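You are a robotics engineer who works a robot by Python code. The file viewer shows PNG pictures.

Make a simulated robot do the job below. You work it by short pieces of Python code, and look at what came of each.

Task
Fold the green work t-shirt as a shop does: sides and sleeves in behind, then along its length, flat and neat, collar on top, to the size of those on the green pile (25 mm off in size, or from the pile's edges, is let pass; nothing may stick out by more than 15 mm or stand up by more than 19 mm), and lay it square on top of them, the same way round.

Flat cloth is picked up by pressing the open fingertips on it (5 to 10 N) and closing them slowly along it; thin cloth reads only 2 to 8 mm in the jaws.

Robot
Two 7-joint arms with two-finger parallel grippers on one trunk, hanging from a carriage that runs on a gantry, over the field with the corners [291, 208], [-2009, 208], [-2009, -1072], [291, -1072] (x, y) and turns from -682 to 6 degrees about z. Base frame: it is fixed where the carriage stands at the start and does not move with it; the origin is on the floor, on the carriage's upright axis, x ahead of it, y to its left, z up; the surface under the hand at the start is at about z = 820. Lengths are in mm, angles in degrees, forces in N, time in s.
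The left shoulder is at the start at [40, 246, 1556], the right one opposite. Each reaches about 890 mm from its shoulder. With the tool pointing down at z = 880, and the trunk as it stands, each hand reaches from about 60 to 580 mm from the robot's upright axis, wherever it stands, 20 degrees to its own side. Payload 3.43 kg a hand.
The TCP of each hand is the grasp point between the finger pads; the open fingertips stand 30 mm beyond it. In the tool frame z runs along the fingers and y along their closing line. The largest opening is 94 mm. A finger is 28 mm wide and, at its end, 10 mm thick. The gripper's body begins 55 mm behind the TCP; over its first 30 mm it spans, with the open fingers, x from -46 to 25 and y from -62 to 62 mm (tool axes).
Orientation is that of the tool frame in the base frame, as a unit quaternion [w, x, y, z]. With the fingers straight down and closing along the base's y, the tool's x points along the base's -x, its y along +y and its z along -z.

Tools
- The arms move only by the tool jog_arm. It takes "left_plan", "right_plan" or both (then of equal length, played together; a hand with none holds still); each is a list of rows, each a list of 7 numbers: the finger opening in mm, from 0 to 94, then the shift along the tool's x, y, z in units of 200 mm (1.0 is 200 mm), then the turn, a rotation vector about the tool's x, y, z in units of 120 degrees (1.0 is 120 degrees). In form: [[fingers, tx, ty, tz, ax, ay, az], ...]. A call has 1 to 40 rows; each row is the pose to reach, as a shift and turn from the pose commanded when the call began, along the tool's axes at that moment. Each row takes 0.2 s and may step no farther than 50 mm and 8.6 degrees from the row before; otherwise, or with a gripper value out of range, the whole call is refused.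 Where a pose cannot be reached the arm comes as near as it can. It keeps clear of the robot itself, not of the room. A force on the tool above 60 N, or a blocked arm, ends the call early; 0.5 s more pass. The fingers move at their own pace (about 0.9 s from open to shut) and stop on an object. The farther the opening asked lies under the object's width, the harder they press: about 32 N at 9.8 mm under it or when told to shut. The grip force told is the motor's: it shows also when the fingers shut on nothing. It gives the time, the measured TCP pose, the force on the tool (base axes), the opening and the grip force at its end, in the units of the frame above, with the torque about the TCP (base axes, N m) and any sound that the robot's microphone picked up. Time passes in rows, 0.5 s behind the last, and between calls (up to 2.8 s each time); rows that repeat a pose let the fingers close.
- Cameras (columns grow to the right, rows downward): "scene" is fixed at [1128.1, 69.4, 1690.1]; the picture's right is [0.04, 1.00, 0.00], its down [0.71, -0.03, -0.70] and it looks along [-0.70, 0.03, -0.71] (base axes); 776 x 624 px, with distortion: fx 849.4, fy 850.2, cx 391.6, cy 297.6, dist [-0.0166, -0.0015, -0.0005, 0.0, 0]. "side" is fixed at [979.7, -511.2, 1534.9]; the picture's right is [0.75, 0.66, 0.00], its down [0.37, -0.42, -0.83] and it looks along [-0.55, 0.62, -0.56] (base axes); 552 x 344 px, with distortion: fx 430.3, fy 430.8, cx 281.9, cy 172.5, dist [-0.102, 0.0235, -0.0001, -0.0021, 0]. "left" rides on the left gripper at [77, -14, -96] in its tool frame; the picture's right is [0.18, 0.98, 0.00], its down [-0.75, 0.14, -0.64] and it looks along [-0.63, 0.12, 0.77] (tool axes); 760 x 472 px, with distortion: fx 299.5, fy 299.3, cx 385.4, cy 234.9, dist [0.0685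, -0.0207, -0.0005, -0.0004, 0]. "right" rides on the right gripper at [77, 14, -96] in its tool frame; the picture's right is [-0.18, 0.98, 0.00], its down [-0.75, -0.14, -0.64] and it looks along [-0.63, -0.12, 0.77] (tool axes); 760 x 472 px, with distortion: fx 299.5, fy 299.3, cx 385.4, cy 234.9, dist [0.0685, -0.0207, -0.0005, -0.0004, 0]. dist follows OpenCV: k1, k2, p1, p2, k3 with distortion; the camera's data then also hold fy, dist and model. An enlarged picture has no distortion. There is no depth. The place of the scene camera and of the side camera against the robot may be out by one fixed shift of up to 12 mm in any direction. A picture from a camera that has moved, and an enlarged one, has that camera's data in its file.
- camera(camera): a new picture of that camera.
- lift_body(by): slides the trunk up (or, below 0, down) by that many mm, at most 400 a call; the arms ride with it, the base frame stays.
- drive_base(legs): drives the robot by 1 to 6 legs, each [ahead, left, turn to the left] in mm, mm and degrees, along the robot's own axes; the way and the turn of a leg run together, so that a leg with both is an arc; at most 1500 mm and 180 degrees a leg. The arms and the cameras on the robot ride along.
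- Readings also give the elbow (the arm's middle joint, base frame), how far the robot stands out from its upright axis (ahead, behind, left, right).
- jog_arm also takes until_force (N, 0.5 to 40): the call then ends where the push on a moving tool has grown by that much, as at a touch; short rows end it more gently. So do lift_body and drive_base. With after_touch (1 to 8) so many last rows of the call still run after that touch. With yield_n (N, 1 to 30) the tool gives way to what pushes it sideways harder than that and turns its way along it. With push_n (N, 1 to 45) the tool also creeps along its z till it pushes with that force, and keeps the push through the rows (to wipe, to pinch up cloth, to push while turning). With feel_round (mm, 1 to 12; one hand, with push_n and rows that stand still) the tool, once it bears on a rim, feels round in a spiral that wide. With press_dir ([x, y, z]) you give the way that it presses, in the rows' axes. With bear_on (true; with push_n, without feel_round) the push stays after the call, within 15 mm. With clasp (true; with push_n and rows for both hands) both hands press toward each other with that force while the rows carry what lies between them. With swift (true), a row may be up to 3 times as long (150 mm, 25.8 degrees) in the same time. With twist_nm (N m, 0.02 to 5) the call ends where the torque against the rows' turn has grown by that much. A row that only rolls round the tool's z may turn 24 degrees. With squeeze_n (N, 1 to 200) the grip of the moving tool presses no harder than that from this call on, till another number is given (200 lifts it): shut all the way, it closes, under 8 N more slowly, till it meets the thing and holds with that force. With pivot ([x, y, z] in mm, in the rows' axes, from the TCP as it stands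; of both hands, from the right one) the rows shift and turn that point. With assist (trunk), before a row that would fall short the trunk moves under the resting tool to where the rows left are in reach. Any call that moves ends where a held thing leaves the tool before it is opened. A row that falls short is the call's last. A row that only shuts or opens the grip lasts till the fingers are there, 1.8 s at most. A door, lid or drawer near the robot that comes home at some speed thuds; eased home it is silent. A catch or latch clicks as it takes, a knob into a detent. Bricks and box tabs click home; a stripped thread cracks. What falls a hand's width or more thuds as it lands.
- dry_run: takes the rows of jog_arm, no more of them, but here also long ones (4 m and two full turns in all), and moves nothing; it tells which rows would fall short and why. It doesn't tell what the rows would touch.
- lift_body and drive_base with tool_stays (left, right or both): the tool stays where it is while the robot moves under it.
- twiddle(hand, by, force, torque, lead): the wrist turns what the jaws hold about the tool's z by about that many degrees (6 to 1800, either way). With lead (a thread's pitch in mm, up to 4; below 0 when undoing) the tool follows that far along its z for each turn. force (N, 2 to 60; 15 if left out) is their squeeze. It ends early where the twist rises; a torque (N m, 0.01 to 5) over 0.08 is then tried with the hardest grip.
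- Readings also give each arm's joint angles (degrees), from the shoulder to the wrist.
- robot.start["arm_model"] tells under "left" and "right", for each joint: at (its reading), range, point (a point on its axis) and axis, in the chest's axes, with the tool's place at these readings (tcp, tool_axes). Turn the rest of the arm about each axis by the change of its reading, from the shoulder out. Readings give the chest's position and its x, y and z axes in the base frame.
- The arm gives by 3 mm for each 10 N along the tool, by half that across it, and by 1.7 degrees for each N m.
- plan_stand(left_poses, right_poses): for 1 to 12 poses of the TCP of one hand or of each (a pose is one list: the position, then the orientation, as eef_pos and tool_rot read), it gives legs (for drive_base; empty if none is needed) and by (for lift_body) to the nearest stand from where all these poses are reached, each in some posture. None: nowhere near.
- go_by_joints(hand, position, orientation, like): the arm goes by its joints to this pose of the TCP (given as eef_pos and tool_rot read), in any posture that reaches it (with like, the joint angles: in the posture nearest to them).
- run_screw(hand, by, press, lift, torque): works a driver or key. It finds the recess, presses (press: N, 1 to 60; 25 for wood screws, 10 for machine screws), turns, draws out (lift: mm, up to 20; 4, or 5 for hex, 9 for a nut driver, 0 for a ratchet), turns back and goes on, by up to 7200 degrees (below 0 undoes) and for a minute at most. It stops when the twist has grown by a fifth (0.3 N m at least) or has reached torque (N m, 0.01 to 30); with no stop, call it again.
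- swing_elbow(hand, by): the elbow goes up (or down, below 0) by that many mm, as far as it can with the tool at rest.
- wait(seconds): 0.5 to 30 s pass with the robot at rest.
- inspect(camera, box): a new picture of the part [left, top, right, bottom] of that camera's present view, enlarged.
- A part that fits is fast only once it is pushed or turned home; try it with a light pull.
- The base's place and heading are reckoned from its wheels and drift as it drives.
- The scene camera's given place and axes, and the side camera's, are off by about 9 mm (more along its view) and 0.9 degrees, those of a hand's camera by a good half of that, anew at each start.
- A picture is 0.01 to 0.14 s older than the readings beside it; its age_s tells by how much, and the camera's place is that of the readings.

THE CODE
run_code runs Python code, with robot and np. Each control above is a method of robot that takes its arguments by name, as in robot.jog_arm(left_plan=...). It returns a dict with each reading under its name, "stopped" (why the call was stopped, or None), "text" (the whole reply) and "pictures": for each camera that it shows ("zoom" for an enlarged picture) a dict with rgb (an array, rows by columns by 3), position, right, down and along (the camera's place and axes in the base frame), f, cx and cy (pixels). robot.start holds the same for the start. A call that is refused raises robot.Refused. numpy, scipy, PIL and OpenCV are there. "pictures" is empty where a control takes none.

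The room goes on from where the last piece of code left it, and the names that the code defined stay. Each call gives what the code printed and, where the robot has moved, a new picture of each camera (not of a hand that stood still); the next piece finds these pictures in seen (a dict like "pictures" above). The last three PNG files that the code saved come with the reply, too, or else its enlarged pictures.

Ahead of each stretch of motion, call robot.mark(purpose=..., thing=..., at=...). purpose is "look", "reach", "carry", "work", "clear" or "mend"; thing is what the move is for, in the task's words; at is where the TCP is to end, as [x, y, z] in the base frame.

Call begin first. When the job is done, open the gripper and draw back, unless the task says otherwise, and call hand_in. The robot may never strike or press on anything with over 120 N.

Request:
begin()

```text
The code runs in /workdir/runs/start0.
time: 0.0
left_eef_pos: [392.3, 246.6, 1058.8]
left_tool_rot: [0.0, 0.0, 1.0, 0.0]
left_contact_force: [0.0, 0.0, 0.0]
left_torque: [0.0, 0.0, 0.0]
left_opening: 94.0
left_grasp_force: 0.0
left_joint angles: [-6.8, -0.1, 0.2, 107.0, -0.3, -100.2, 0.2]
left_elbow: [31.0, 246.0, 1216.0]
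right_eef_pos: [461.2, -36.2, 1109.2]
right_tool_rot: [-0.001, 0.0, 1.0, 0.0]
right_contact_force: [0.0, 0.0, 0.0]
right_torque: [0.0, 0.0, 0.0]
right_opening: 94.0
right_grasp_force: 0.1
right_joint angles: [13.5, -5.2, -28.4, 90.7, 7.5, -105.3, 21.5]
right_elbow: [145.0, -201.0, 1235.0]
trunk travel left (down, up): [-709.0, 72.0]
robot x, y, heading: [2.4, 3.1, 0.0]
stands out: [510.0, 90.0, 310.0, 310.0]
chest position: [0.0, -0.0, 1555.7]
chest axes: [[1.0, 0.0, 0.0], [0.0, 1.0, 0.0], [0.0, 0.0, 1.0]]
at 0 s; pictures: scene, right, left, side
```

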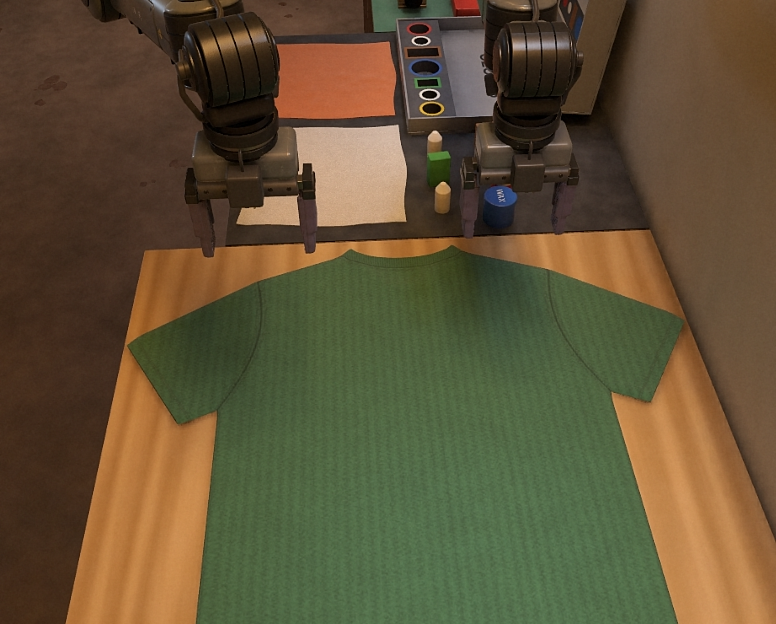

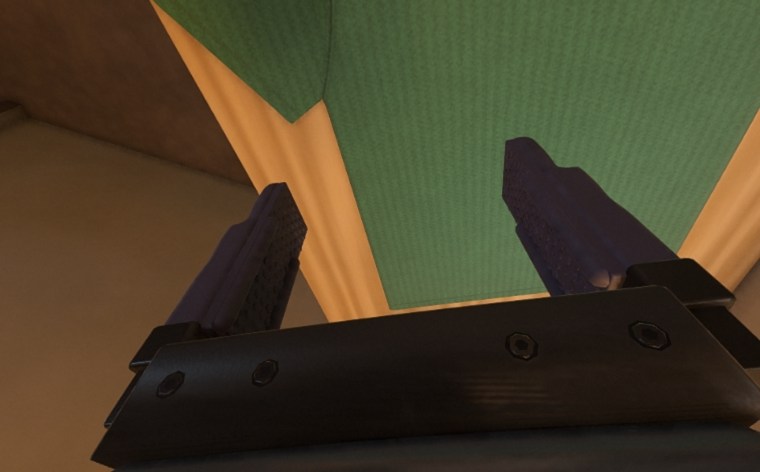

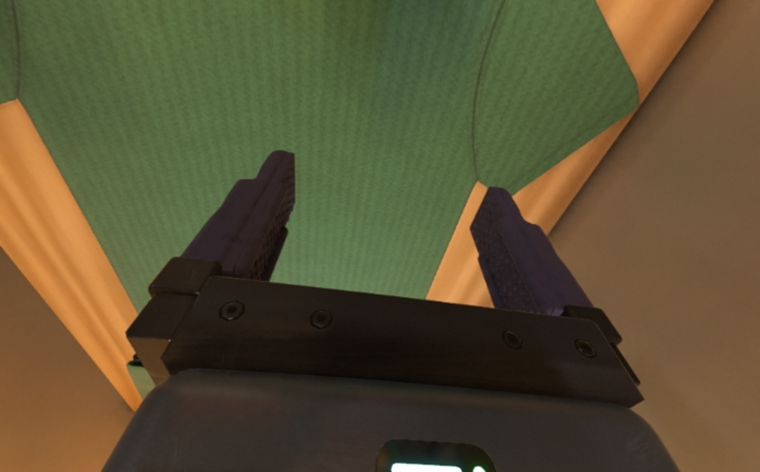

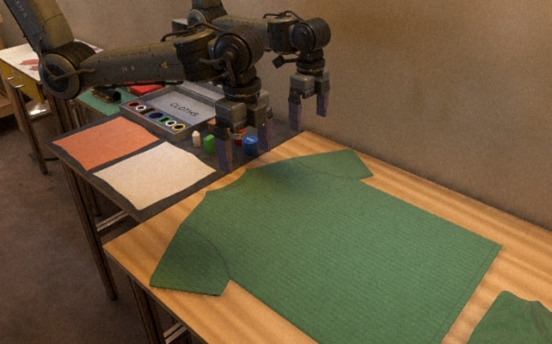

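```python
import json
s=robot.start
for k,v in s.items():
    if k!='pictures': print(k, v if k!='text' else '')
for n,p in s['pictures'].items():
    print(n,{k:(v if k!='rgb' else v.shape) for k,v in p.items()})
r=robot.inspect(camera='side',box=[352,200,552,344])
print(r['text'])
```

```text
stopped None
text 
time 0.0
left_eef_pos [392.3, 246.6, 1058.8]
left_tool_rot [0.0, 0.0, 1.0, 0.0]
left_contact_force [0.0, 0.0, 0.0]
left_torque [0.0, 0.0, 0.0]
left_opening 94.0
left_grasp_force 0.0
left_joint angles [-6.8, -0.1, 0.2, 107.0, -0.3, -100.2, 0.2]
left_elbow [31.0, 246.0, 1216.0]
right_eef_pos [461.2, -36.2, 1109.2]
right_tool_rot [-0.001, 0.0, 1.0, 0.0]
right_contact_force [0.0, 0.0, 0.0]
right_torque [0.0, 0.0, 0.0]
right_opening 94.0
right_grasp_force 0.1
right_joint angles [13.5, -5.2, -28.4, 90.7, 7.5, -105.3, 21.5]
right_elbow [145.0, -201.0, 1235.0]
trunk travel left (down, up) [-709.0, 72.0]
robot x, y, heading [2.4, 3.1, 0.0]
stands out [510.0, 90.0, 310.0, 310.0]
chest position [0.0, -0.0, 1555.7]
chest axes [[1.0, 0.0, 0.0], [0.0, 1.0, 0.0], [0.0, 0.0, 1.0]]
arm_model {'left': {'at': [-6.75, -0.09, 0.2, 106.96, -0.35, -100.19, 0.15], 'range': [[-66.0, 170.0], [-23.0, 147.0], [-147.0, 147.0], [2.0, 144.0], [-84.0, 84.0], [-115.0, 115.0], [-172.0, 172.0]], 'point': [[40.0, 173.2, 0.0], [40.0, 246.2, 0.0], [28.1, 246.0, -100.9], [31.2, 245.8, -340.1], [315.3, 246.8, -320.7], [392.2, 246.6, -306.9], [392.3, 246.6, -361.9]], 'axis': [[0.0, -1.0, 0.0], [0.9931, 0.0, -0.1176], [0.1176, 0.0016, 0.9931], [0.0036, -1.0, 0.0011], [-0.1772, 0.0005, 0.9842], [-0.0024, -1.0, 0.0001], [-0.0003, 0.0001, 1.0]], 'slides': [False, False, False, False, False, False, False], 'tcp': [392.3, 246.6, -496.9], 'tool_axes': [[-1.0, -0.0002, -0.0003], [-0.0002, 1.0, -0.0001], [0.0003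, -0.0001, -1.0]]}, 'right': {'at': [13.53, -5.2, -28.4, 90.72, 7.53, -105.28, 21.5], 'range': [[-66.0, 170.0], [-23.0, 147.0], [-147.0, 147.0], [2.0, 144.0], [-84.0, 84.0], [-115.0, 115.0], [-172.0, 172.0]], 'point': [[40.0, -173.2, 0.0], [40.0, -246.2, 0.0], [63.7, -237.0, -98.4], [145.4, -200.7, -320.3], [391.3, -63.9, -276.9], [461.5, -36.2, -256.5], [461.4, -36.2, -311.5]], 'axis': [[0.0, -1.0, 0.0], [-0.9723, 0.0, -0.2339], [0.233, 0.0907, -0.9683], [0.4812, -0.876, 0.0337], [0.2435, 0.0966, -0.9651], [0.3666, -0.9304, -0.0006], [-0.0018, -0.0001, -1.0]], 'slides': [False, False, False, False, False, False, False], 'tcp': [461.2, -36.2, -446.5], 'tool_axes': [[-1.0, -0.0001, 0.0018], [-0.0001, 1.0, -0.0001], [-0.0018, -0.0001, -1.0]]}}
scene {'position': array([1128.1,   69.4, 1690.1]), 'right': array([0.0411, 0.9992, 0.    ]), 'down': array([ 0.7093, -0.0291, -0.7043]), 'along': array([-0.7038,  0.0289, -0.7099]), 'f': 849.4, 'cx': 391.6, 'cy': 297.6, 'fy': 850.2, 'dist': array([-0.0166, -0.0015, -0.0005,  0.    ,  0.    ]), 'model': 'radial', 'age_s': 0.102, 'rgb': (624, 776, 3)}
right {'position': array([ 385.7,  -21.5, 1205.2]), 'right': array([1.856e-01, 9.826e-01, 8.000e-04]), 'down': array([ 0.7551, -0.1432,  0.6397]), 'along': array([ 0.6287, -0.1181, -0.7686]), 'f': 299.5, 'cx': 385.4, 'cy': 234.9, 'fy': 299.3, 'dist': array([ 0.0685, -0.0207, -0.0005, -0.0004,  0.    ]), 'model': 'radial', 'age_s': 0.122, 'rgb': (472, 760, 3)}
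left {'position': array([ 314.7,  232.6, 1154.8]), 'right': array([-0.1829,  0.9832,  0.0015]), 'down': array([0.7541, 0.1393, 0.6418]), 'along': array([ 0.6307,  0.1185, -0.767 ]), 'f': 299.5, 'cx': 385.4, 'cy': 234.9, 'fy': 299.3, 'dist': array([ 0.0685, -0.0207, -0.0005, -0.0004,  0.    ]), 'model': 'radial', 'age_s': 0.1, 'rgb': (472, 760, 3)}
side {'position': array([ 979.7, -511.2, 1534.9]), 'right': array([0.7482, 0.6635, 0.    ]), 'down': array([ 0.3714, -0.4188, -0.8286]), 'along': array([-0.5498,  0.62  , -0.5598]), 'f': 430.3, 'cx': 281.9, 'cy': 172.5, 'fy': 430.8, 'dist': array([-1.02e-01,  2.35e-02, -1.00e-04, -2.10e-03,  0.00e+00]), 'model': 'radial', 'age_s': 0.104, 'rgb': (344, 552, 3)}
2.25 times; it has an f, cx and cy of its own
at 0 s; pictures: 002_zoom.png
```

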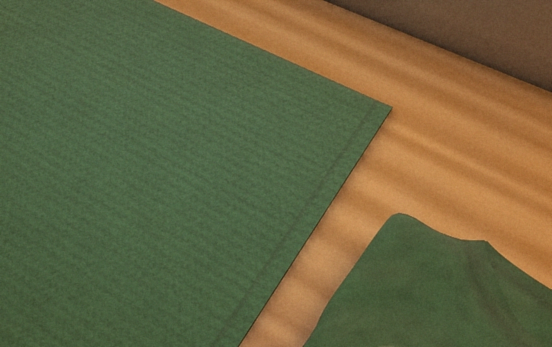

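```python
import cv2
from PIL import Image
from scipy.spatial.transform import Rotation as Rot
np.set_printoptions(precision=1,suppress=True,linewidth=150)
def Kd(p):
    K=np.array([[p['f'],0,p['cx']],[0,p.get('fy',p['f']),p['cy']],[0,0,1.]])
    d=np.array(p.get('dist',np.zeros(5)),float)
    return K,d
def ray(p,u,v):
    K,d=Kd(p)
    x,y=cv2.undistortPointsIter(np.array([[[u,v]]],float),K,d,None,None,(3,50,1e-9))[0,0]
    return np.array(p['right'])*x+np.array(p['down'])*y+np.array(p['along'])
def bp(p,u,v,z=820):
    r=ray(p,u,v);o=np.array(p['position'],float)
    return o+r*(z-o[2])/r[2]
def proj(p,P):
    P=np.atleast_2d(np.array(P,float))-p['position']
    c=np.stack([P@p['right'],P@p['down'],P@p['along']],1)
    K,d=Kd(p)
    x=c[:,0]/c[:,2];y=c[:,1]/c[:,2];r2=x*x+y*y
    k=1+d[0]*r2+d[1]*r2*r2
    xd=x*k+2*d[2]*x*y+d[3]*(r2+2*x*x); yd=y*k+d[2]*(r2+2*y*y)+2*d[3]*x*y
    out=np.stack([K[0,0]*xd+K[0,2],K[1,1]*yd+K[1,2]],1)
    out[(c[:,2]<=0)|(r2>3.0)]=-1e4
    return out
def ortho(p,x0,x1,y0,y1,z=820,s=1.0,grid=50):
    # picture: up = +x, left = +y
    xs=np.arange(x1,x0,-1/s);ys=np.arange(y1,y0,-1/s)
    X,Y=np.meshgrid(xs,ys,indexing='ij')
    uv=proj(p,np.stack([X.ravel(),Y.ravel(),np.full(X.size,z)],1)).astype(np.float32)
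    im=cv2.remap(np.ascontiguousarray(p['rgb']),uv[:,0].reshape(X.shape),uv[:,1].reshape(X.shape),cv2.INTER_CUBIC)
    if grid:
        ov=im.copy()
        for x in np.arange(np.ceil(x0/grid)*grid,x1,grid):
            r=int(round((x1-x)*s));cv2.line(ov,(0,r),(im.shape[1],r),(255,255,255),1)
        for y in np.arange(np.ceil(y0/grid)*grid,y1,grid):
            c=int(round((y1-y)*s));cv2.line(ov,(c,0),(c,im.shape[0]),(255,255,255),1)
        im=cv2.addWeighted(ov,0.25,im,0.75,0)
        for x in np.arange(np.ceil(x0/100)*100,x1,100):
            cv2.putText(im,str(int(x)),(2,int((x1-x)*s)),0,0.4,(255,255,0),1)
        for y in np.arange(np.ceil(y0/100)*100,y1,100):
            cv2.putText(im,str(int(y)),(int((y1-y)*s),12),0,0.4,(255,255,0),1)
    return im
def save(im,n): Image.fromarray(im).save(n)
P0=robot.start['pictures']
save(ortho(P0['scene'],200,1400,-450,650,s=0.8),'o1.png')
save(ortho(P0['side'],200,1400,-450,650,s=0.8),'o2.png')
save(np.hstack([ortho(P0['left'],200,1500,-450,650,s=0.6),ortho(P0['right'],200,1500,-450,650,s=0.6)]),'o3.png')
for n,(u,v) in dict(nkR=(349,250),nkL=(453,246),shR=(259,281),shL=(548,269),sR1=(128,346),sR2=(179,423),apR=(217,411),sL1=(684,321),sL2=(651,402),apL=(612,392),eR=(197,623),eL=(678,623),tR=(144,251),tL=(650,230)).items():
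    print(n,bp(P0['scene'],u,v))
```

```text
nkR [160.5  44.  820. ]
nkL [157.9 203.6 820. ]
shR [223.1 -88.8 820. ]
shL [215.  340.7 820. ]
sR1 [ 343.8 -259.3  820. ]
sR2 [ 476.8 -172.1  820. ]
apR [ 459.8 -126.1  820. ]
sL1 [328.8 514.1 820. ]
sL2 [468.5 431.  820. ]
apL [450.1 384.3 820. ]
eR [ 737.1 -118.8  820. ]
eL [758.2 385.4 820. ]
tR [ 149.9 -269.1  820. ]
tL [133.1 516.1 820. ]
at 0 s; pictures: o1.png, o2.png, o3.png
```

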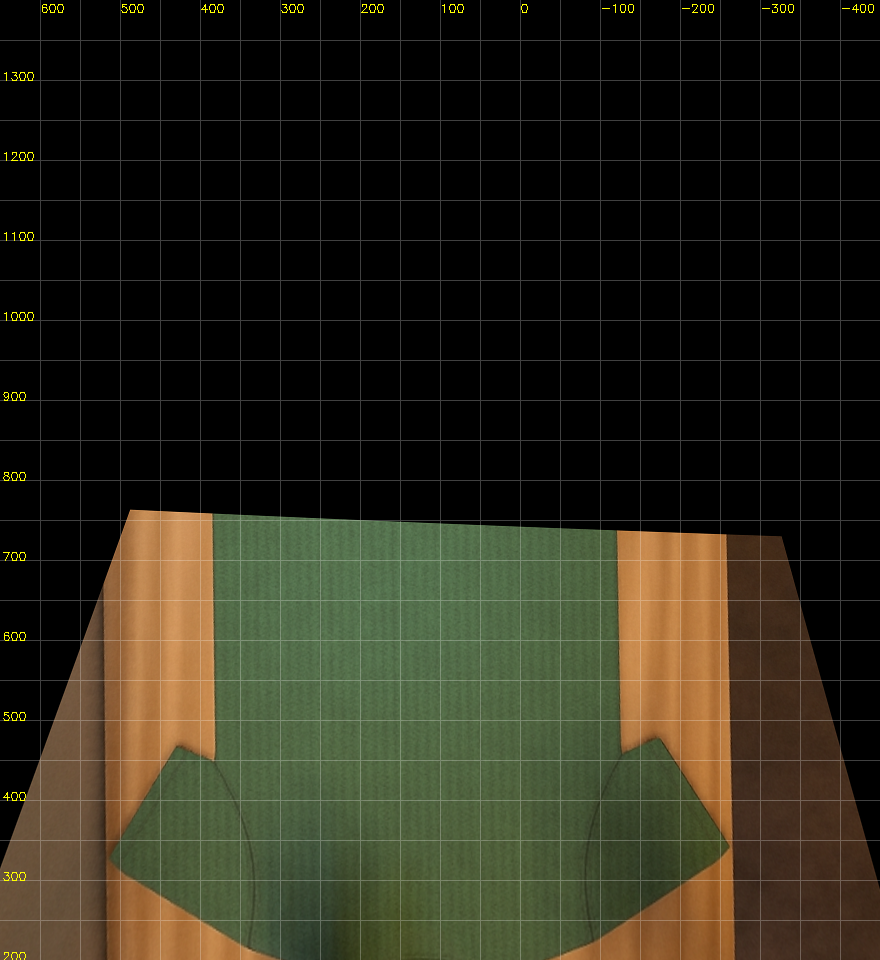

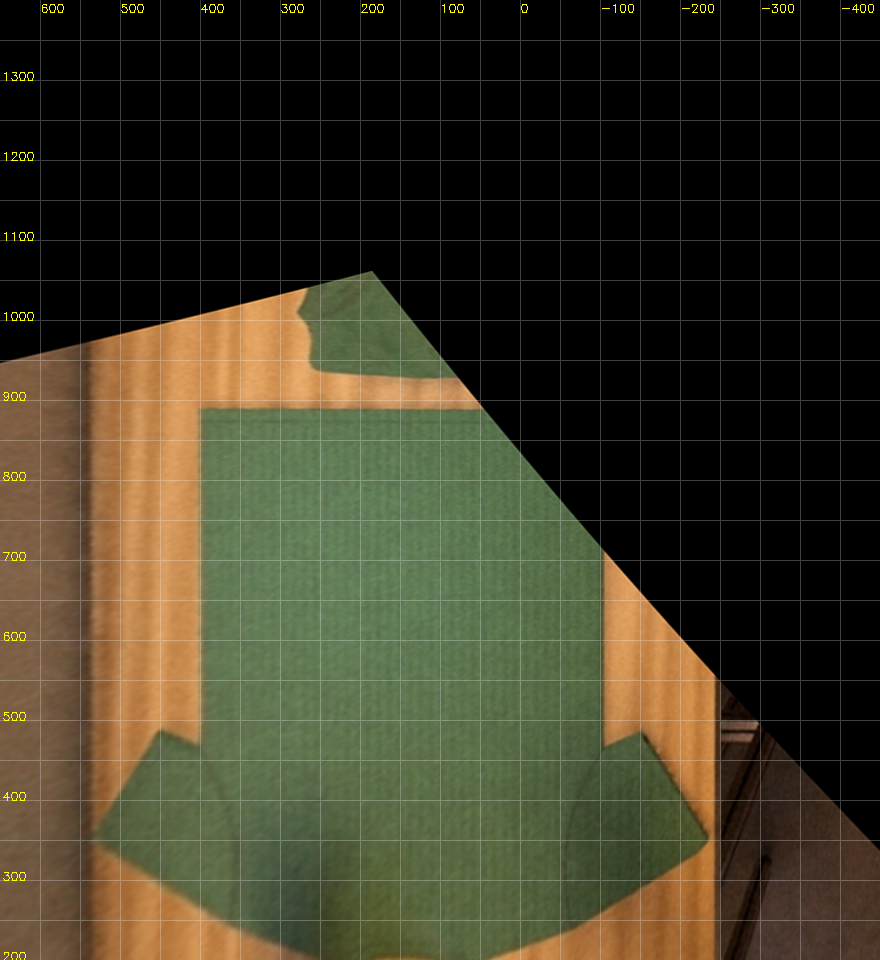

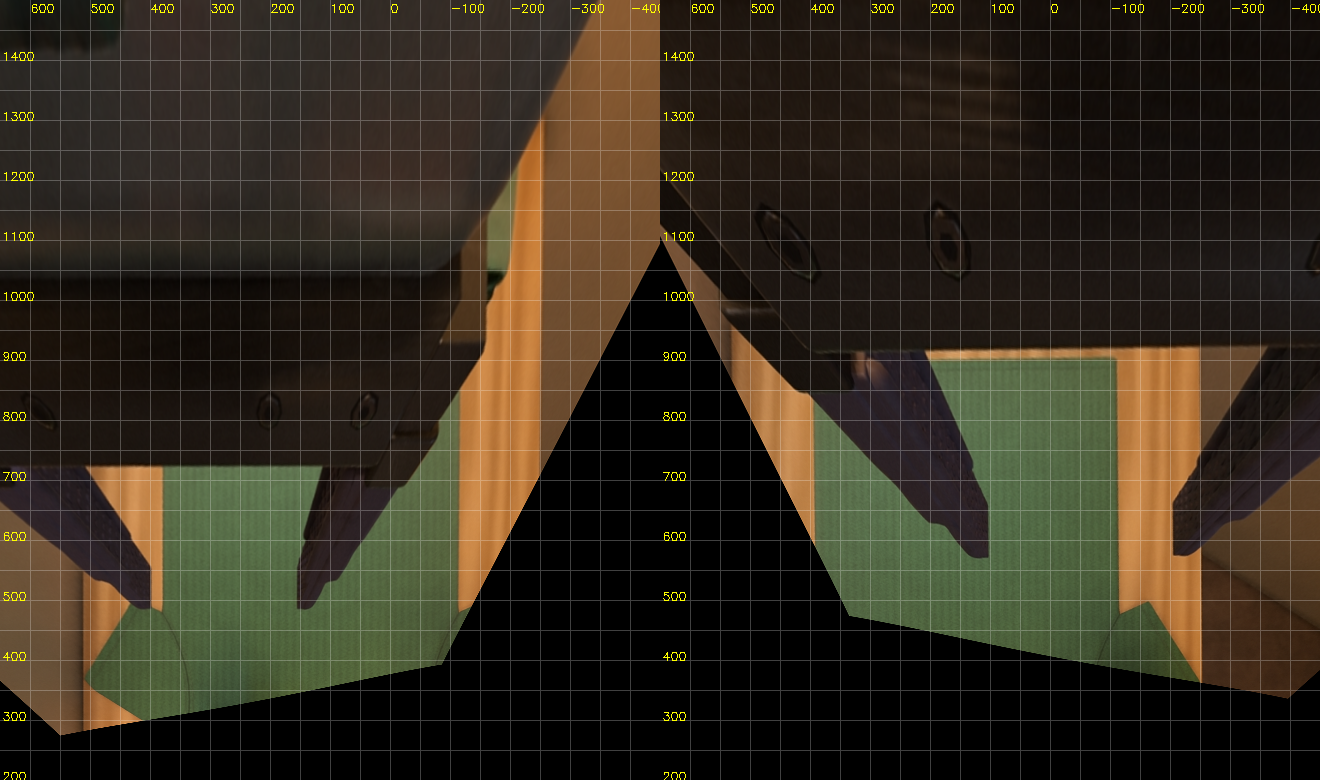

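```python
r1=robot.inspect(camera='scene',box=[310,200,500,330]);
r2=robot.inspect(camera='left',box=[80,320,220,440]);
r3=robot.inspect(camera='side',box=[452,275,552,344]);
for r in (r1,r2,r3): print(r['text'])
```

```text
4.08 times; it has an f, cx and cy of its own
4.06 times; it has an f, cx and cy of its own
4.51 times; it has an f, cx and cy of its own
at 0 s; pictures: 003_zoom.png, 004_zoom.png, 005_zoom.png
```

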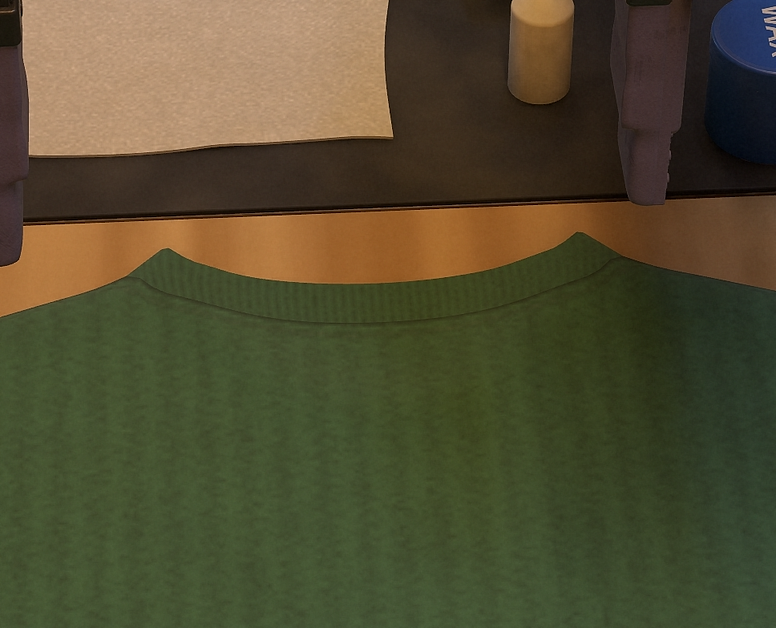

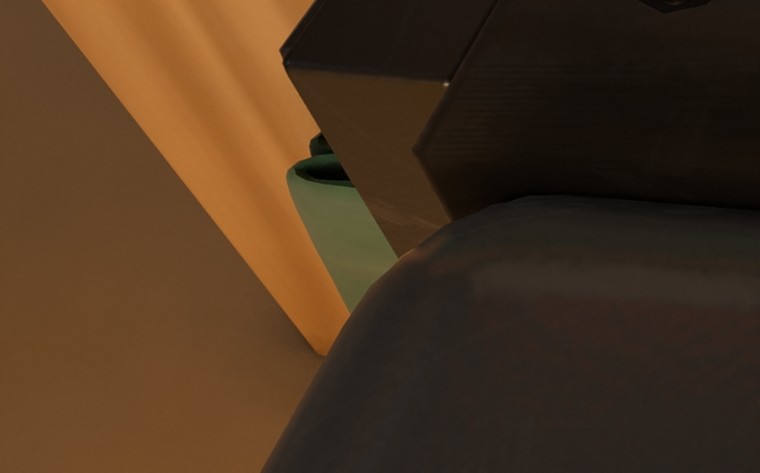

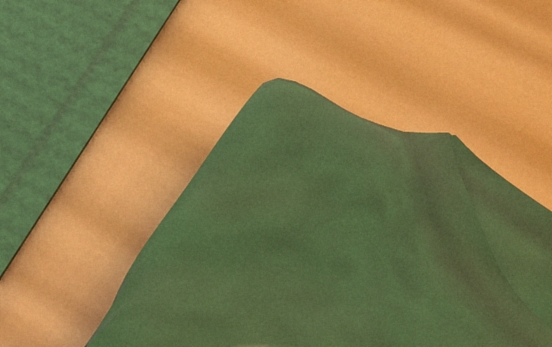

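```python
from scipy.optimize import least_squares
AM=robot.start['arm_model']
def fk(side,q):
    m=AM[side];R=np.eye(3);t=np.zeros(3);pts=[]
    for i in range(7):
        a=np.array(m['axis'][i]);a=a/np.linalg.norm(a);p=np.array(m['point'][i])
        pts.append(R@p+t)
        th=np.radians(q[i]-m['at'][i]);Kx=np.array([[0,-a[2],a[1]],[a[2],0,-a[0]],[-a[1],a[0],0]])
        Ri=np.eye(3)+np.sin(th)*Kx+(1-np.cos(th))*Kx@Kx
        t=R@(p-Ri@p)+t;R=R@Ri
    return R@np.array(m['tcp'])+t,R@np.array(m['tool_axes']).T,np.array(pts)
def Rz(d): return Rot.from_euler('z',d,degrees=True).as_matrix()
def Rx(d): return Rot.from_euler('x',d,degrees=True).as_matrix()
def Ry(d): return Rot.from_euler('y',d,degrees=True).as_matrix()
RD=np.diag([-1.,1,-1])
def q2R(q): return Rot.from_quat([q[1],q[2],q[3],q[0]]).as_matrix()
def R2q(R):
    q=Rot.from_matrix(R).as_quat();return [float(q[3]),float(q[0]),float(q[1]),float(q[2])]
def ik(side,P,R,stand,q0=None,marg=4,reg=0.02):
    x,y,h,z=stand;B=Rz(h);p=B.T@(np.array(P,float)-[x,y,z]);Rr=B.T@R
    rg=np.array(AM[side]['range']);lo=rg[:,0]+marg;hi=rg[:,1]-marg
    if q0 is None:q0=np.array([10,15,0,80,0,-80,0.])
    q0=np.clip(q0,lo+.1,hi-.1)
    def f(q):
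        t,Rt,_=fk(side,q)
        return np.r_[t-p,Rot.from_matrix(Rt@Rr.T).as_rotvec()*200,reg*(q-q0)]
    s=least_squares(f,q0,bounds=(lo,hi),max_nfev=40)
    e=s.fun;pts=fk(side,s.x)[2]@B.T+[x,y,z]
    return s.x,np.linalg.norm(e[:6]),pts
state=dict(robot.start)
def pose(h): return np.array(state[h+'_eef_pos'],float),q2R(state[h+'_tool_rot'])
def row(h,P,R,g,base=None):
    p0,R0=base if base is not None else pose(h)
    return [float(g)]+list(map(float,R0.T@(np.array(P)-p0)/200))+list(map(float,Rot.from_matrix(R0.T@R).as_rotvec(degrees=True)/120))
# probe own-body clearance
for P in ([200,0,1100],[100,0,1100],[0,0,1100],[0,0,1200],[50,100,1100],[200,0,1300]):
    r=robot.dry_run(left_plan=[row('left',P,RD,94)])
    print(P,r['text'][:400])
import inspect as _i
print([m for m in dir(robot) if not m.startswith('_')])
# neighbouring table height and landmarks in the side camera
for n,(u,v) in dict(nkR=(207,192),nkL=(246,169),sR1=(150,285),sR2=(220,295),hemL=(502,245),tR=(103,246),tL=(305,131)).items():
    print(n,bp(P0['side'],u,v))
```

```text
[200, 0, 1100] every row is in reach
[100, 0, 1100] every row is in reach
[0, 0, 1100] every row is in reach
[0, 0, 1200] left hand would fall short: row 1 (row 1: the arm would meet the robot's body; short by 115.0 mm and 0.0 degrees; the last pose is in reach with the trunk moved by 50.0 mm; with assist the robot looks for a place from which the rows are in reach)
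[50, 100, 1100] every row is in reach
[200, 0, 1300] left hand would fall short: row 1 (row 1: the arm would meet the robot's body; short by 346.0 mm and 0.0 degrees; another posture of the arm reaches the last pose; with assist the robot looks for a place from which the rows are in reach)
['Refused', 'start']
nkR [185.8  69.5 820. ]
nkL [184.4 223.1 820. ]
sR1 [ 352.5 -233.6  820. ]
sR2 [ 485.3 -149.6  820. ]
hemL [888.7 401.  820. ]
tR [ 165.3 -240.6  820. ]
tL [167.2 525.8 820. ]
at 0 s; pictures: scene, side
```

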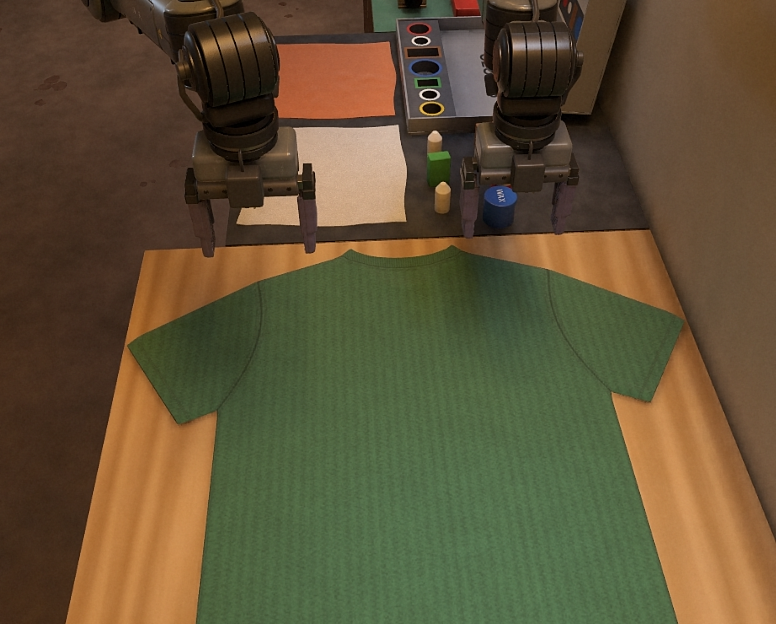

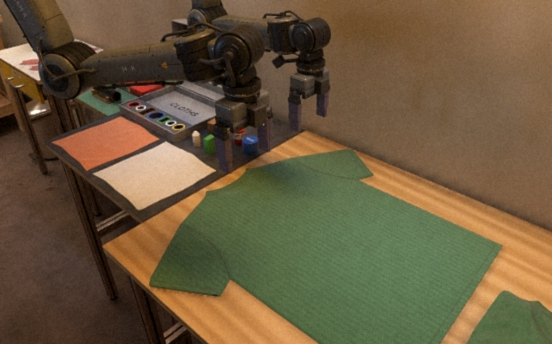

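```python
import itertools,time
def seg_d(a,b,c,d):
    s=np.linspace(0,1,7)[:,None];A=a+(b-a)*s;Bq=c+(d-c)*s
    return np.min(np.linalg.norm(A[:,None]-Bq[None],axis=2))
def caps(P,R,pts): return [(pts[1],pts[3]),(pts[3],pts[4]),(pts[4],pts[5]),(pts[5],np.array(P)-R[:,2]*60)]
def evalstand(st,LP,RP,verbose=False):
    x,y,h,z=st;B=Rz(h);c=np.array([x,y,z]);qs={'left':None,'right':None};worst=0;clr=1e9;jm=1e9;ez=1e9
    for k in range(len(LP)):
        C={}
        for s,(P,R) in (('left',LP[k]),('right',RP[k])):
            q,e,pts=ik(s,P,R,st,qs[s]);qs[s]=q;worst=max(worst,e)
            if e>8 and not verbose: return None
            C[s]=caps(P,R,pts);rg=np.array(AM[s]['range']);jm=min(jm,np.min(np.minimum(q-rg[:,0],rg[:,1]-q)))
            ez=min(ez,pts[3][2],pts[4][2])
            for a,b in C[s][1:]:
                clr=min(clr,seg_d(a,b,c+B@[0,-130,-50],c+B@[0,130,-50])-150)
            if verbose: print(k,s,q,round(e,1),pts[3])
        for a,b in C['left']:
            for c2,d in C['right']: clr=min(clr,seg_d(a,b,c2,d)-130)
    return worst,clr,jm,ez
def foldposes(x,y0,y1,beta,a1,flip=False,n=4):
    out=[]
    for t in np.linspace(0,1,n):
        ym=(y0+y1)/2;r=(y0-y1)/2
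        tip=np.array([x,ym+r*np.cos(np.pi*t),822+15*t+0.7*abs(r)*np.sin(np.pi*t)])
        R=Rx(-np.sign(y1-y0)*a1*t)@Ry(-beta)@(Rz(180) if flip else np.eye(3))@RD
        out.append((tip-R[:,2]*30,R))
    return out
print(foldposes(0,0,100,30,35)[-1][1][:,2]*100)
def quick(st,LP,RP):
    x,y,h,z=st;B=Rz(h);c=np.array([x,y,z])
    for sg,PP in ((1,LP),(-1,RP)):
        sh=c+B@[40,sg*246,0]
        for P,R in PP:
            d=np.linalg.norm(P-R[:,2]*190-sh)
            if d>680 or d<300:return False
    return True
def search(farP,nearP,heads,leftfar,tmax=25):
    res=[];t0=time.time()
    LP,RP=(farP,nearP) if leftfar else (nearP,farP)
    cand=[st for st in itertools.product([200,285],[-400,-300,-200,-100,0,100,200],heads,[1300,1375,1450]) if quick(st,LP,RP)]
    for st in cand:
        if time.time()-t0>tmax: print('timeout');break
        e=evalstand(st,LP,RP)
        if e: res.append((st,np.round(e)))
    res.sort(key=lambda a:-min(a[1][1],3*a[1][2]))
    print(len(cand),len(res))
    for a in res[:5]:print(a)
for beta in (0,25):
    print('fold1 beta',beta)
    search(foldposes(865,-88,76,beta,35),foldposes(355,-222,210,0,35),[-90,-70,-50,-30,-15],True,8)
    search(foldposes(865,-88,76,beta,35),foldposes(355,-222,210,0,35),[0,30,50,70,90],False,8)
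```

```text
[ 50.  -49.7 -70.9]
fold1 beta 0
41 2
((285, 200, -90, 1450), array([   0.,   86.,    5., 1040.]))
((200, 200, -70, 1450), array([   6.,   25.,    4., 1032.]))
49 4
((285, 0, 50, 1450), array([   0.,   67.,    8., 1037.]))
((285, 0, 70, 1450), array([   2.,   44.,    4., 1032.]))
((285, 100, 70, 1450), array([   5.,   31.,    4., 1034.]))
((285, 100, 90, 1450), array([   0.,   89.,    4., 1036.]))
fold1 beta 25
45 2
((285, 200, -90, 1450), array([   0.,    4.,    5., 1028.]))
((200, 200, -70, 1450), array([   6.,  -33.,    4., 1014.]))
59 6
((285, -100, 50, 1450), array([   8.,   25.,    4., 1016.]))
((285, 0, 70, 1450), array([   2.,   15.,    4., 1020.]))
((285, 0, 50, 1450), array([   0.,  -10.,    8., 1012.]))
((285, 0, 30, 1450), array([   0.,  -15.,    4., 1016.]))
((285, 100, 70, 1450), array([   5.,  -29.,    4., 1027.]))
at 0 s; pictures: none, as the robot has not moved
```

```python
print(evalstand((285,200,-90,1450),foldposes(865,-88,76,0,35),foldposes(355,-222,210,0,35),True))
print(evalstand((285,0,50,1450),foldposes(355,-222,210,0,35),foldposes(865,-88,76,0,35),True))
print(evalstand((285,-100,70,1400),foldposes(355,-222,210,0,35),foldposes(865,-88,76,0,35),True))
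print(evalstand((285,150,-60,1420),foldposes(865,-88,76,0,35),foldposes(355,-222,210,0,35),True))
```

```text
0 left [  5.5   3.1  52.1  77.4  19.7 -82.8  18.3] 0.0 [ 574.1  108.8 1116.4]
0 right [ 19.6 -10.4 -39.2  56.5 -21.5 -77.3 -28.9] 0.0 [ 119.3   26.3 1147.6]
1 left [  9.9  -7.3  72.9  95.6  12.9 -88.    4.1] 0.0 [ 517.6   92.7 1116.8]
1 right [  6.    2.8 -54.9 103.9 -20.  -98.9 -15.3] 0.0 [  48.   106.6 1114.1]
2 left [ 25.1  -6.8 107.  100.2   5.1 -93.2 -21.9] 0.0 [ 520.5   24.  1138.3]
2 right [  17.1    8.  -102.8  115.   -23.5 -110.1   35. ] 0.0 [  21.7   66.9 1123.2]
3 left [ 30.2   5.7 130.8  87.7  -1.2 -95.2 -39.4] 0.0 [ 588.5    9.2 1150.5]
3 right [  17.6  -11.2 -138.1   83.   -15.2 -103.7   61.8] 0.0 [ 124.8   82.8 1130. ]
(np.float64(0.01814696884336967), np.float64(85.87785329363717), np.float64(4.888032504629649), np.float64(1039.798686149231))
0 left [ -11.9  -14.6 -110.7   62.    30.9  -78.1   29.7] 0.0 [ 159.9   56.9 1138.7]
0 right [ -2.   -2.6  43.2  87.4   5.5 -84.1   1.2] 0.0 [ 510.9 -122.9 1110. ]
1 left [  -2.     5.5 -102.2  110.8   31.2  -97.7   21.2] 0.0 [ 108.5  176.  1110.3]
1 right [ -5.9   9.9  19.   93.   11.  -96.8  20.2] 0.0 [ 548.4 -175.2 1116.7]
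2 left [ -24.1   10.3  -49.1  126.    42.7 -107.4  -42.5] 0.0 [  17.1  121.8 1133.4]
2 right [   6.7   17.7   -4.2   80.2   12.2 -104.6   37. ] 0.0 [ 620.7 -139.4 1132.4]
3 left [ -17.8  -13.8   -7.    94.6   34.9 -106.1  -79.8] 0.0 [ 141.4   80.1 1128.2]
3 right [  22.6   14.6  -19.    51.9   11.5 -100.7   45.4] 0.0 [ 656.1  -57.9 1156.2]
(np.float64(0.027914553018876635), np.float64(66.80457863597661), np.float64(7.602361295558097), np.float64(1036.8051147304159))
0 left [   1.1    2.5 -110.9   94.8    2.5  -92.1   38.4] 0.0 [  79.1   12.4 1060.1]
0 right [ -5.3  -6.9  55.7 100.7  15.3 -92.1  -1.3] 0.0 [ 511.3 -154.7 1060.4]
1 left [  -9.5   11.6  -83.7  125.3    9.1 -110.2    5.1] 0.0 [  13.9  -14.5 1066. ]
1 right [ -12.7    7.9   33.2  104.5   15.7 -105.8   22.2] 0.0 [ 573.5 -213.  1069.1]
2 left [ -23.5   -6.9  -31.1  123.7    0.  -111.   -40.6] 44.1 [  83.3  -99.9 1082.7]
2 right [  -2.    15.6   19.4   92.3    0.1 -111.    47.9] 10.5 [ 631.4 -164.1 1075.7]
3 left [   0.1  -17.3   -6.    82.1   -0.  -111.   -58.9] 18.3 [ 176.    16.2 1077.7]
3 right [  12.    19.9    4.1   67.4   -0.  -111.    56.5] 4.2 [ 673.2  -96.2 1095.5]
(np.float64(44.10493058783275), np.float64(34.64055321236185), np.float64(4.000000000000156), np.float64(1020.0104857784418))
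0 left [ 15.9   2.4  14.7  69.3  20.6 -85.   24.6] 0.0 [ 598.4  143.9 1103.2]
0 right [ -7.6   2.7 -16.1  97.  -22.3 -88.8 -21.4] 0.0 [  78.1    1.6 1080.2]
1 left [  9.6  -6.1  31.1  90.8  16.2 -90.1  13.1] 0.0 [ 542.1  156.9 1090.6]
1 right [ -11.3   14.2  -40.3  127.1  -27.  -107.6    7.9] 0.0 [  15.9   -3.1 1088.4]
2 left [ 16.6 -18.   63.  100.2   9.  -92.6 -10.9] 0.0 [ 504.3  105.7 1107.1]
2 right [  20.6   11.9 -109.   121.6   -0.1 -111.    47. ] 40.6 [ 111.1 -122.8 1100.4]
3 left [ 31.  -15.4  94.3  91.7   1.9 -92.9 -31.6] 0.0 [ 551.5   60.7 1131.8]
3 right [   9.   -13.3 -126.8   75.9   -0.  -111.    62.8] 10.2 [ 196.7   15.6 1097.2]
(np.float64(40.61448153683712), np.float64(32.939493757445916), np.float64(4.0000000000000995), np.float64(1025.5980034511858))
at 0 s; pictures: none, as the robot has not moved
```

```python
def upd(r,show=True):
    global state
    for k,v in r.items():
        if k not in('pictures',): state[k]=v
    if show:
        print('t',r.get('time'),'stopped',r.get('stopped'),'base',state['robot x, y, heading'],'chest',state['chest position'])
        for h in('left','right'):
            print(h,state[h+'_eef_pos'],state[h+'_tool_rot'],'F',state[h+'_contact_force'],'open',state[h+'_opening'],'grip',state[h+'_grasp_force'],'q',state[h+'_joint angles'])
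    return r
def leg_to(x,y,dh):
    x0,y0,h0=state['robot x, y, heading'];D=(Rz(h0).T@[x-x0,y-y0,0])[:2];th=np.radians(dh)
    if abs(th)<1e-4: return [float(D[0]),float(D[1]),0.]
    V=np.array([[np.sin(th),-(1-np.cos(th))],[1-np.cos(th),np.sin(th)]])/th
    a=np.linalg.solve(V,D);return [float(a[0]),float(a[1]),float(dh)]
print(evalstand((285,200,-90,1450),foldposes(865,366,202,0,35),foldposes(360,470,95,0,35),True))
lg=leg_to(283,195,-90);print(lg)
robot.mark(purpose='reach',thing='green t-shirt',at=[530,-195,1059])
r=upd(robot.drive_base(legs=[lg]));print(r['text'])
```

```text
0 left [ -1.5   0.3 122.5  82.8  -9.6 -83.8 -23. ] 0.0 [ 559.5  185.4 1111.9]
0 right [ -10.3   -6.  -134.9   70.4   20.9  -81.3   24.1] 0.0 [  96.2  241.6 1124.7]
1 left [-10.3  -9.2  98.4  98.6  -2.2 -89.3  -6.1] 0.0 [ 507.5  225.4 1117. ]
1 right [  -5.6    6.9 -115.5  106.4   18.7  -97.9    6.8] 0.0 [  26.   206.4 1113.2]
2 left [-25.7  -4.1  64.6 100.6   4.2 -95.8  21.1] 0.0 [ 535.1  295.6 1138. ]
2 right [ -18.3    5.2  -70.5  111.3   20.1 -109.2  -38.6] 0.0 [  37.3  256.8 1123.8]
3 left [-27.4   8.9  43.5  86.3   8.6 -98.1  37.3] 0.0 [ 605.1  292.5 1145.5]
3 right [ -15.8  -12.7  -40.3   81.    13.1 -104.   -60.8] 0.0 [ 132.9  225.9 1129.7]
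(np.float64(0.029003235430827237), np.float64(55.36467414745809), np.float64(5.834567809537106), np.float64(1035.1823849599352))
[69.66481709335372, 371.10063220529435, -90.0]
t 4.4 stopped None base [280.2, 195.3, -89.6] chest [281.5, 194.5, 1555.7]
left [530.8, -196.1, 1058.9] [0.0, 0.705, 0.71, 0.0] F [-1.8, -0.8, 0.8] open 94.0 grip 0.1 q [-6.7, -0.1, 0.2, 107.0, -0.3, -100.2, 0.2]
right [248.5, -266.9, 1109.2] [-0.001, 0.705, 0.71, 0.001] F [0.4, -0.2, 0.0] open 94.0 grip 0.1 q [13.5, -5.2, -28.4, 90.7, 7.5, -105.3, 21.5]
time: 4.4
left_eef_pos: [530.8, -196.1, 1058.9]
left_tool_rot: [0.0, 0.705, 0.71, 0.0]
left_contact_force: [-1.8, -0.8, 0.8]
left_torque: [0.18, -0.26, 0.04]
left_opening: 94.0
left_grasp_force: 0.1
left_joint angles: [-6.7, -0.1, 0.2, 107.0, -0.3, -100.2, 0.2]
left_elbow: [527.0, 165.0, 1216.0]
right_eef_pos: [248.5, -266.9, 1109.2]
right_tool_rot: [-0.001, 0.705, 0.71, 0.001]
right_contact_force: [0.4, -0.2, 0.0]
right_torque: [0.15, 0.1, -0.05]
right_opening: 94.0
right_grasp_force: 0.1
right_joint angles: [13.5, -5.2, -28.4, 90.7, 7.5, -105.3, 21.5]
right_elbow: [82.0, 48.0, 1235.0]
trunk travel left (down, up): [-709.0, 72.0]
robot x, y, heading: [280.2, 195.3, -89.6]
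stands out: [510.0, 90.0, 310.0, 310.0]
chest position: [281.5, 194.5, 1555.7]
chest axes: [[0.007, -1.0, 0.0], [1.0, 0.007, 0.0001], [-0.0001, 0.0, 1.0]]
cut short: leg 1
at 4 s; pictures: scene, right, left, side
```

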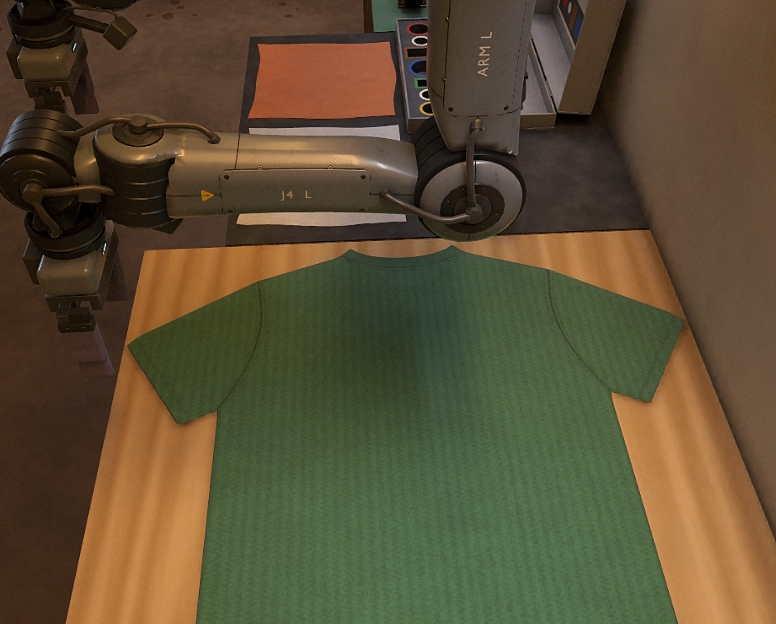

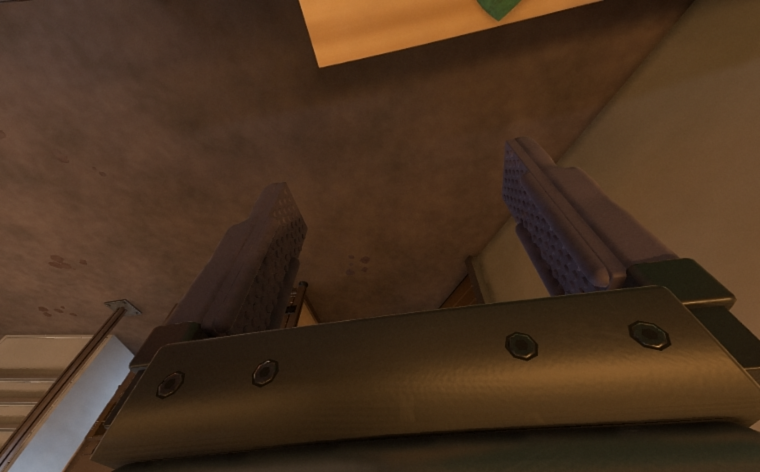

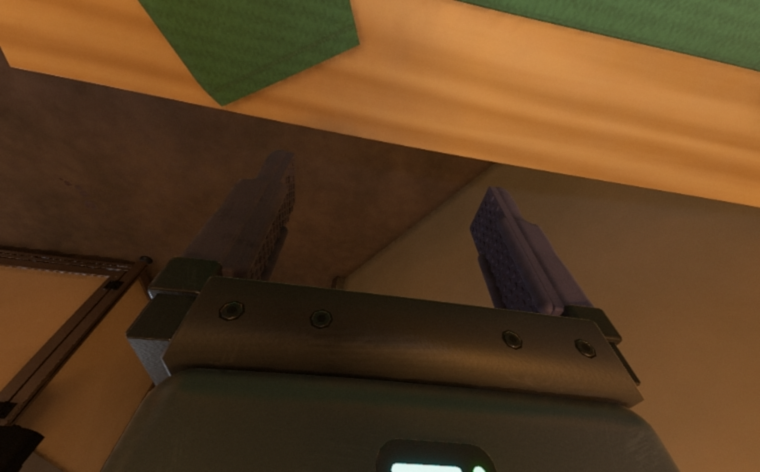

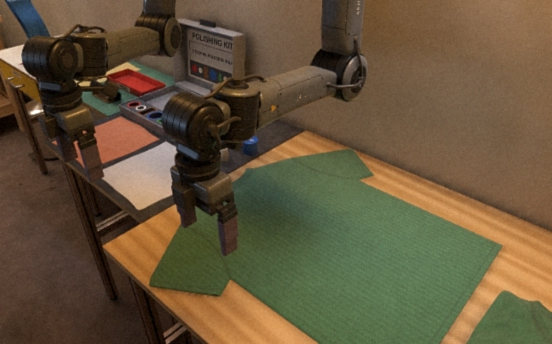

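```python
from scipy.spatial.transform import Slerp
from scipy.interpolate import PchipInterpolator
def interp(h,wps,n=None,step=42,astep=7.5,ease=True):
    p0,R0=pose(h);g0=gcmd[h]
    Ps=np.array([p0]+[w[0] for w in wps],float);Rs=Rot.from_matrix([R0]+[w[1] for w in wps]);gs=[g0]+[w[2] for w in wps]
    c=[max(np.linalg.norm(Ps[i+1]-Ps[i])/step,np.degrees((Rs[i].inv()*Rs[i+1]).magnitude())/astep,1e-3) for i in range(len(wps))]
    s=np.r_[0,np.cumsum(c)]
    if n is None: return int(np.ceil(s[-1]*1.2))+1
    t=np.linspace(0,1,n+1)[1:]
    if ease: t=t-0.17*np.sin(2*np.pi*t)/(2*np.pi)
    u=np.clip(t*s[-1],0,s[-1])
    P=PchipInterpolator(s,Ps)(u) if len(wps)>1 else Ps[0]+(Ps[1]-Ps[0])*t[:,None]
    R=Slerp(s,Rs)(u).as_matrix();g=np.interp(u,s,gs)
    return [row(h,P[i],R[i],np.clip(g[i],0,94)) for i in range(n)]
gcmd={'left':94,'right':94}
def plans(L=None,R=None,n=None,**k):
    W={h:w for h,w in(('left',L),('right',R)) if w}
    if n is None:n=max(interp(h,w,**k) for h,w in W.items())
    return {h+'_plan':interp(h,w,n,**k) for h,w in W.items()}
def run(pl,show=True,**k):
    r=robot.jog_arm(**pl,**k)
    for h in('left','right'):
        if h+'_plan' in pl:gcmd[h]=pl[h+'_plan'][-1][0]
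    upd(r,show)
    extra=[l for l in r['text'].split('\n') if not l.startswith(('time','left_','right_','trunk','robot x','stands','chest','at '))]
    if extra:print(extra)
    return r
def dry(pl):
    t=robot.dry_run(**pl)['text'];print('dry:',t[:600]);return t.startswith('every row')
P1=dict(seen)
pl=plans(L=[([880,10,1150],Ry(-22)@RD,50)],R=[([350,-215,1070],RD,50)])
print(len(pl['left_plan']))
if dry(pl):
    robot.mark(purpose='look',thing='green pile',at=[880,10,1150])
    r=run(pl)
```

```text
16
dry: right hand would fall short: row 6, 7, 8, 9, 10, 11, 12, 13, 14, 15, 16 (row 6: the arm would meet the robot's body; short by 8.0 mm and 6.0 degrees; another posture of the arm reaches the last pose; with assist the robot looks for a place from which the rows are in reach)
at 4 s; pictures: scene, side
```

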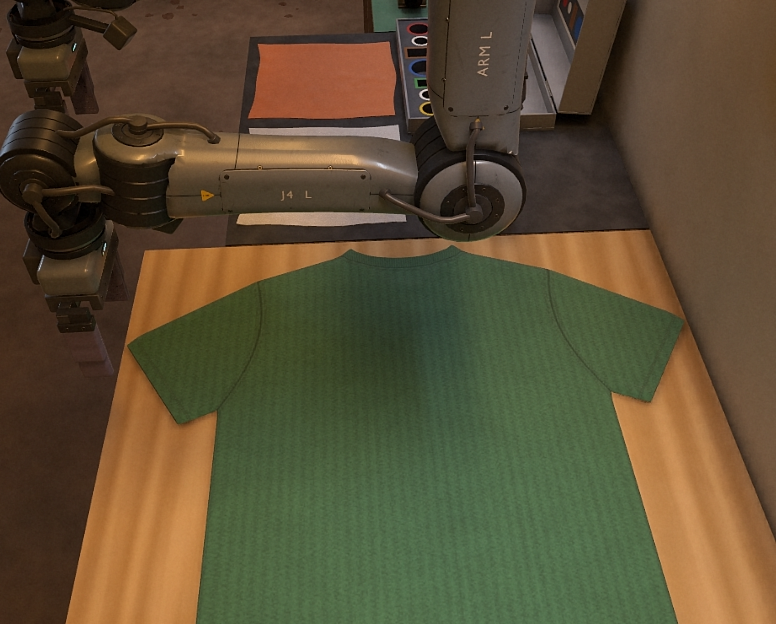

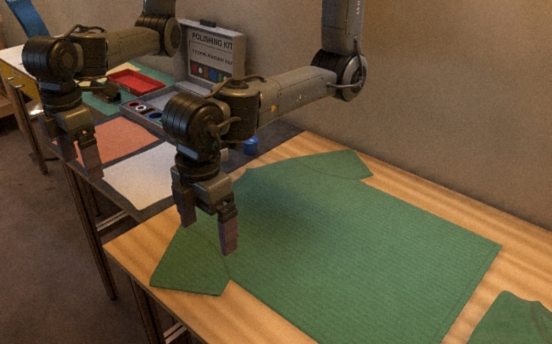

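```python
def stand(): 
    c=state['chest position'];return (c[0],c[1],state['robot x, y, heading'][2],c[2])
def track(side,poses,st,q0,verbose=True,sub=6):
    q=np.array(q0,float);B=Rz(st[2]);t,Rt,_=fk(side,q);p=B@t+[st[0],st[1],st[3]];Rc=B@Rt;out=[]
    for P,R in poses:
        sl=Slerp([0,1],Rot.from_matrix([Rc,R]))
        for u in np.linspace(0,1,sub+1)[1:]:
            q,e,pts=ik(side,p+(np.array(P)-p)*u,sl(u).as_matrix(),st,q,marg=1)
        p=np.array(P,float);Rc=R;out.append(q)
        if verbose:print(side,q,round(e,1),pts[3])
    return out
st=stand()
p0,R0=pose('right')
sl=Slerp([0,1],Rot.from_matrix([R0,RD]))
track('right',[(p0+(np.array([350,-215,1070])-p0)*u,sl(u).as_matrix()) for u in(.15,.3,.45,.7,1)],st,state['right_joint angles'])
def family(side,P,R,st):
    outs=[]
    for j2 in (-5,0,5,12,20,35):
        best=None
        for j3 in(-120,-60,0,60,120):
            x,y,h,z=st;B=Rz(h);p=B.T@(np.array(P,float)-[x,y,z]);Rr=B.T@R
            rg=np.array(AM[side]['range']);q0=np.array([10,j2,j3,80,0,-80,0.])
            def f(q):
                t,Rt,_=fk(side,q);return np.r_[t-p,Rot.from_matrix(Rt@Rr.T).as_rotvec()*200,(q[1]-j2)*3]
            s=least_squares(f,q0,bounds=(rg[:,0],rg[:,1]),max_nfev=40)
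            if np.linalg.norm(s.fun)<1 and not any(np.abs(s.x-o).max()<2 for o in outs): outs.append(s.x)
    return outs
st2=(st[0],st[1],st[2],1450)
for P,R in foldposes(355,-222,210,0,35):
    print(P)
    for q in family('right',P,R,st2):print('  ',q)
```

```text
right [  12.7   -6.4  -28.6   90.     2.4 -104.4   13.5] 0.0 [  89.1   52.7 1234.9]
right [  12.1   -7.6  -28.9   89.1   -2.8 -103.4    5.6] 0.0 [  95.9   56.7 1234.9]
right [  11.6   -8.7  -29.3   87.9   -8.  -102.5   -2.1] 0.0 [ 102.4   59.6 1235.4]
right [  11.3  -10.4  -30.1   85.3  -16.8 -100.9  -14.7] 0.0 [ 112.7   61.8 1237.1]
right [ 12.  -12.3 -31.5  81.1 -27.3 -98.7 -29.2] 0.0 [ 124.5   59.4 1240.8]
[ 355. -222.  852.]
[ 355.  -107.9  987.3]
   [   1.9   -5.   -43.1  100.5  -57.4 -102.3    9.5]
   [   4.     0.   -50.1  103.   -36.5 -100.1   -3.7]
   [  8.4   5.  -61.4 104.7  -3.5 -98.8 -24.7]
[355.  113.9 990.5]
   [  37.8   -5.  -131.8  113.4   40.1 -112.2    5.6]
   [  32.9    0.  -124.7  114.4   23.3 -110.6   13.5]
   [  25.1    5.  -113.8  114.9   -1.1 -109.8   25.1]
[355.  227.2 861.6]
   [-40.9  -5.  -76.1  70.1  73.6  -9.  -75.2]
at 4 s; pictures: none, as the robot has not moved
```

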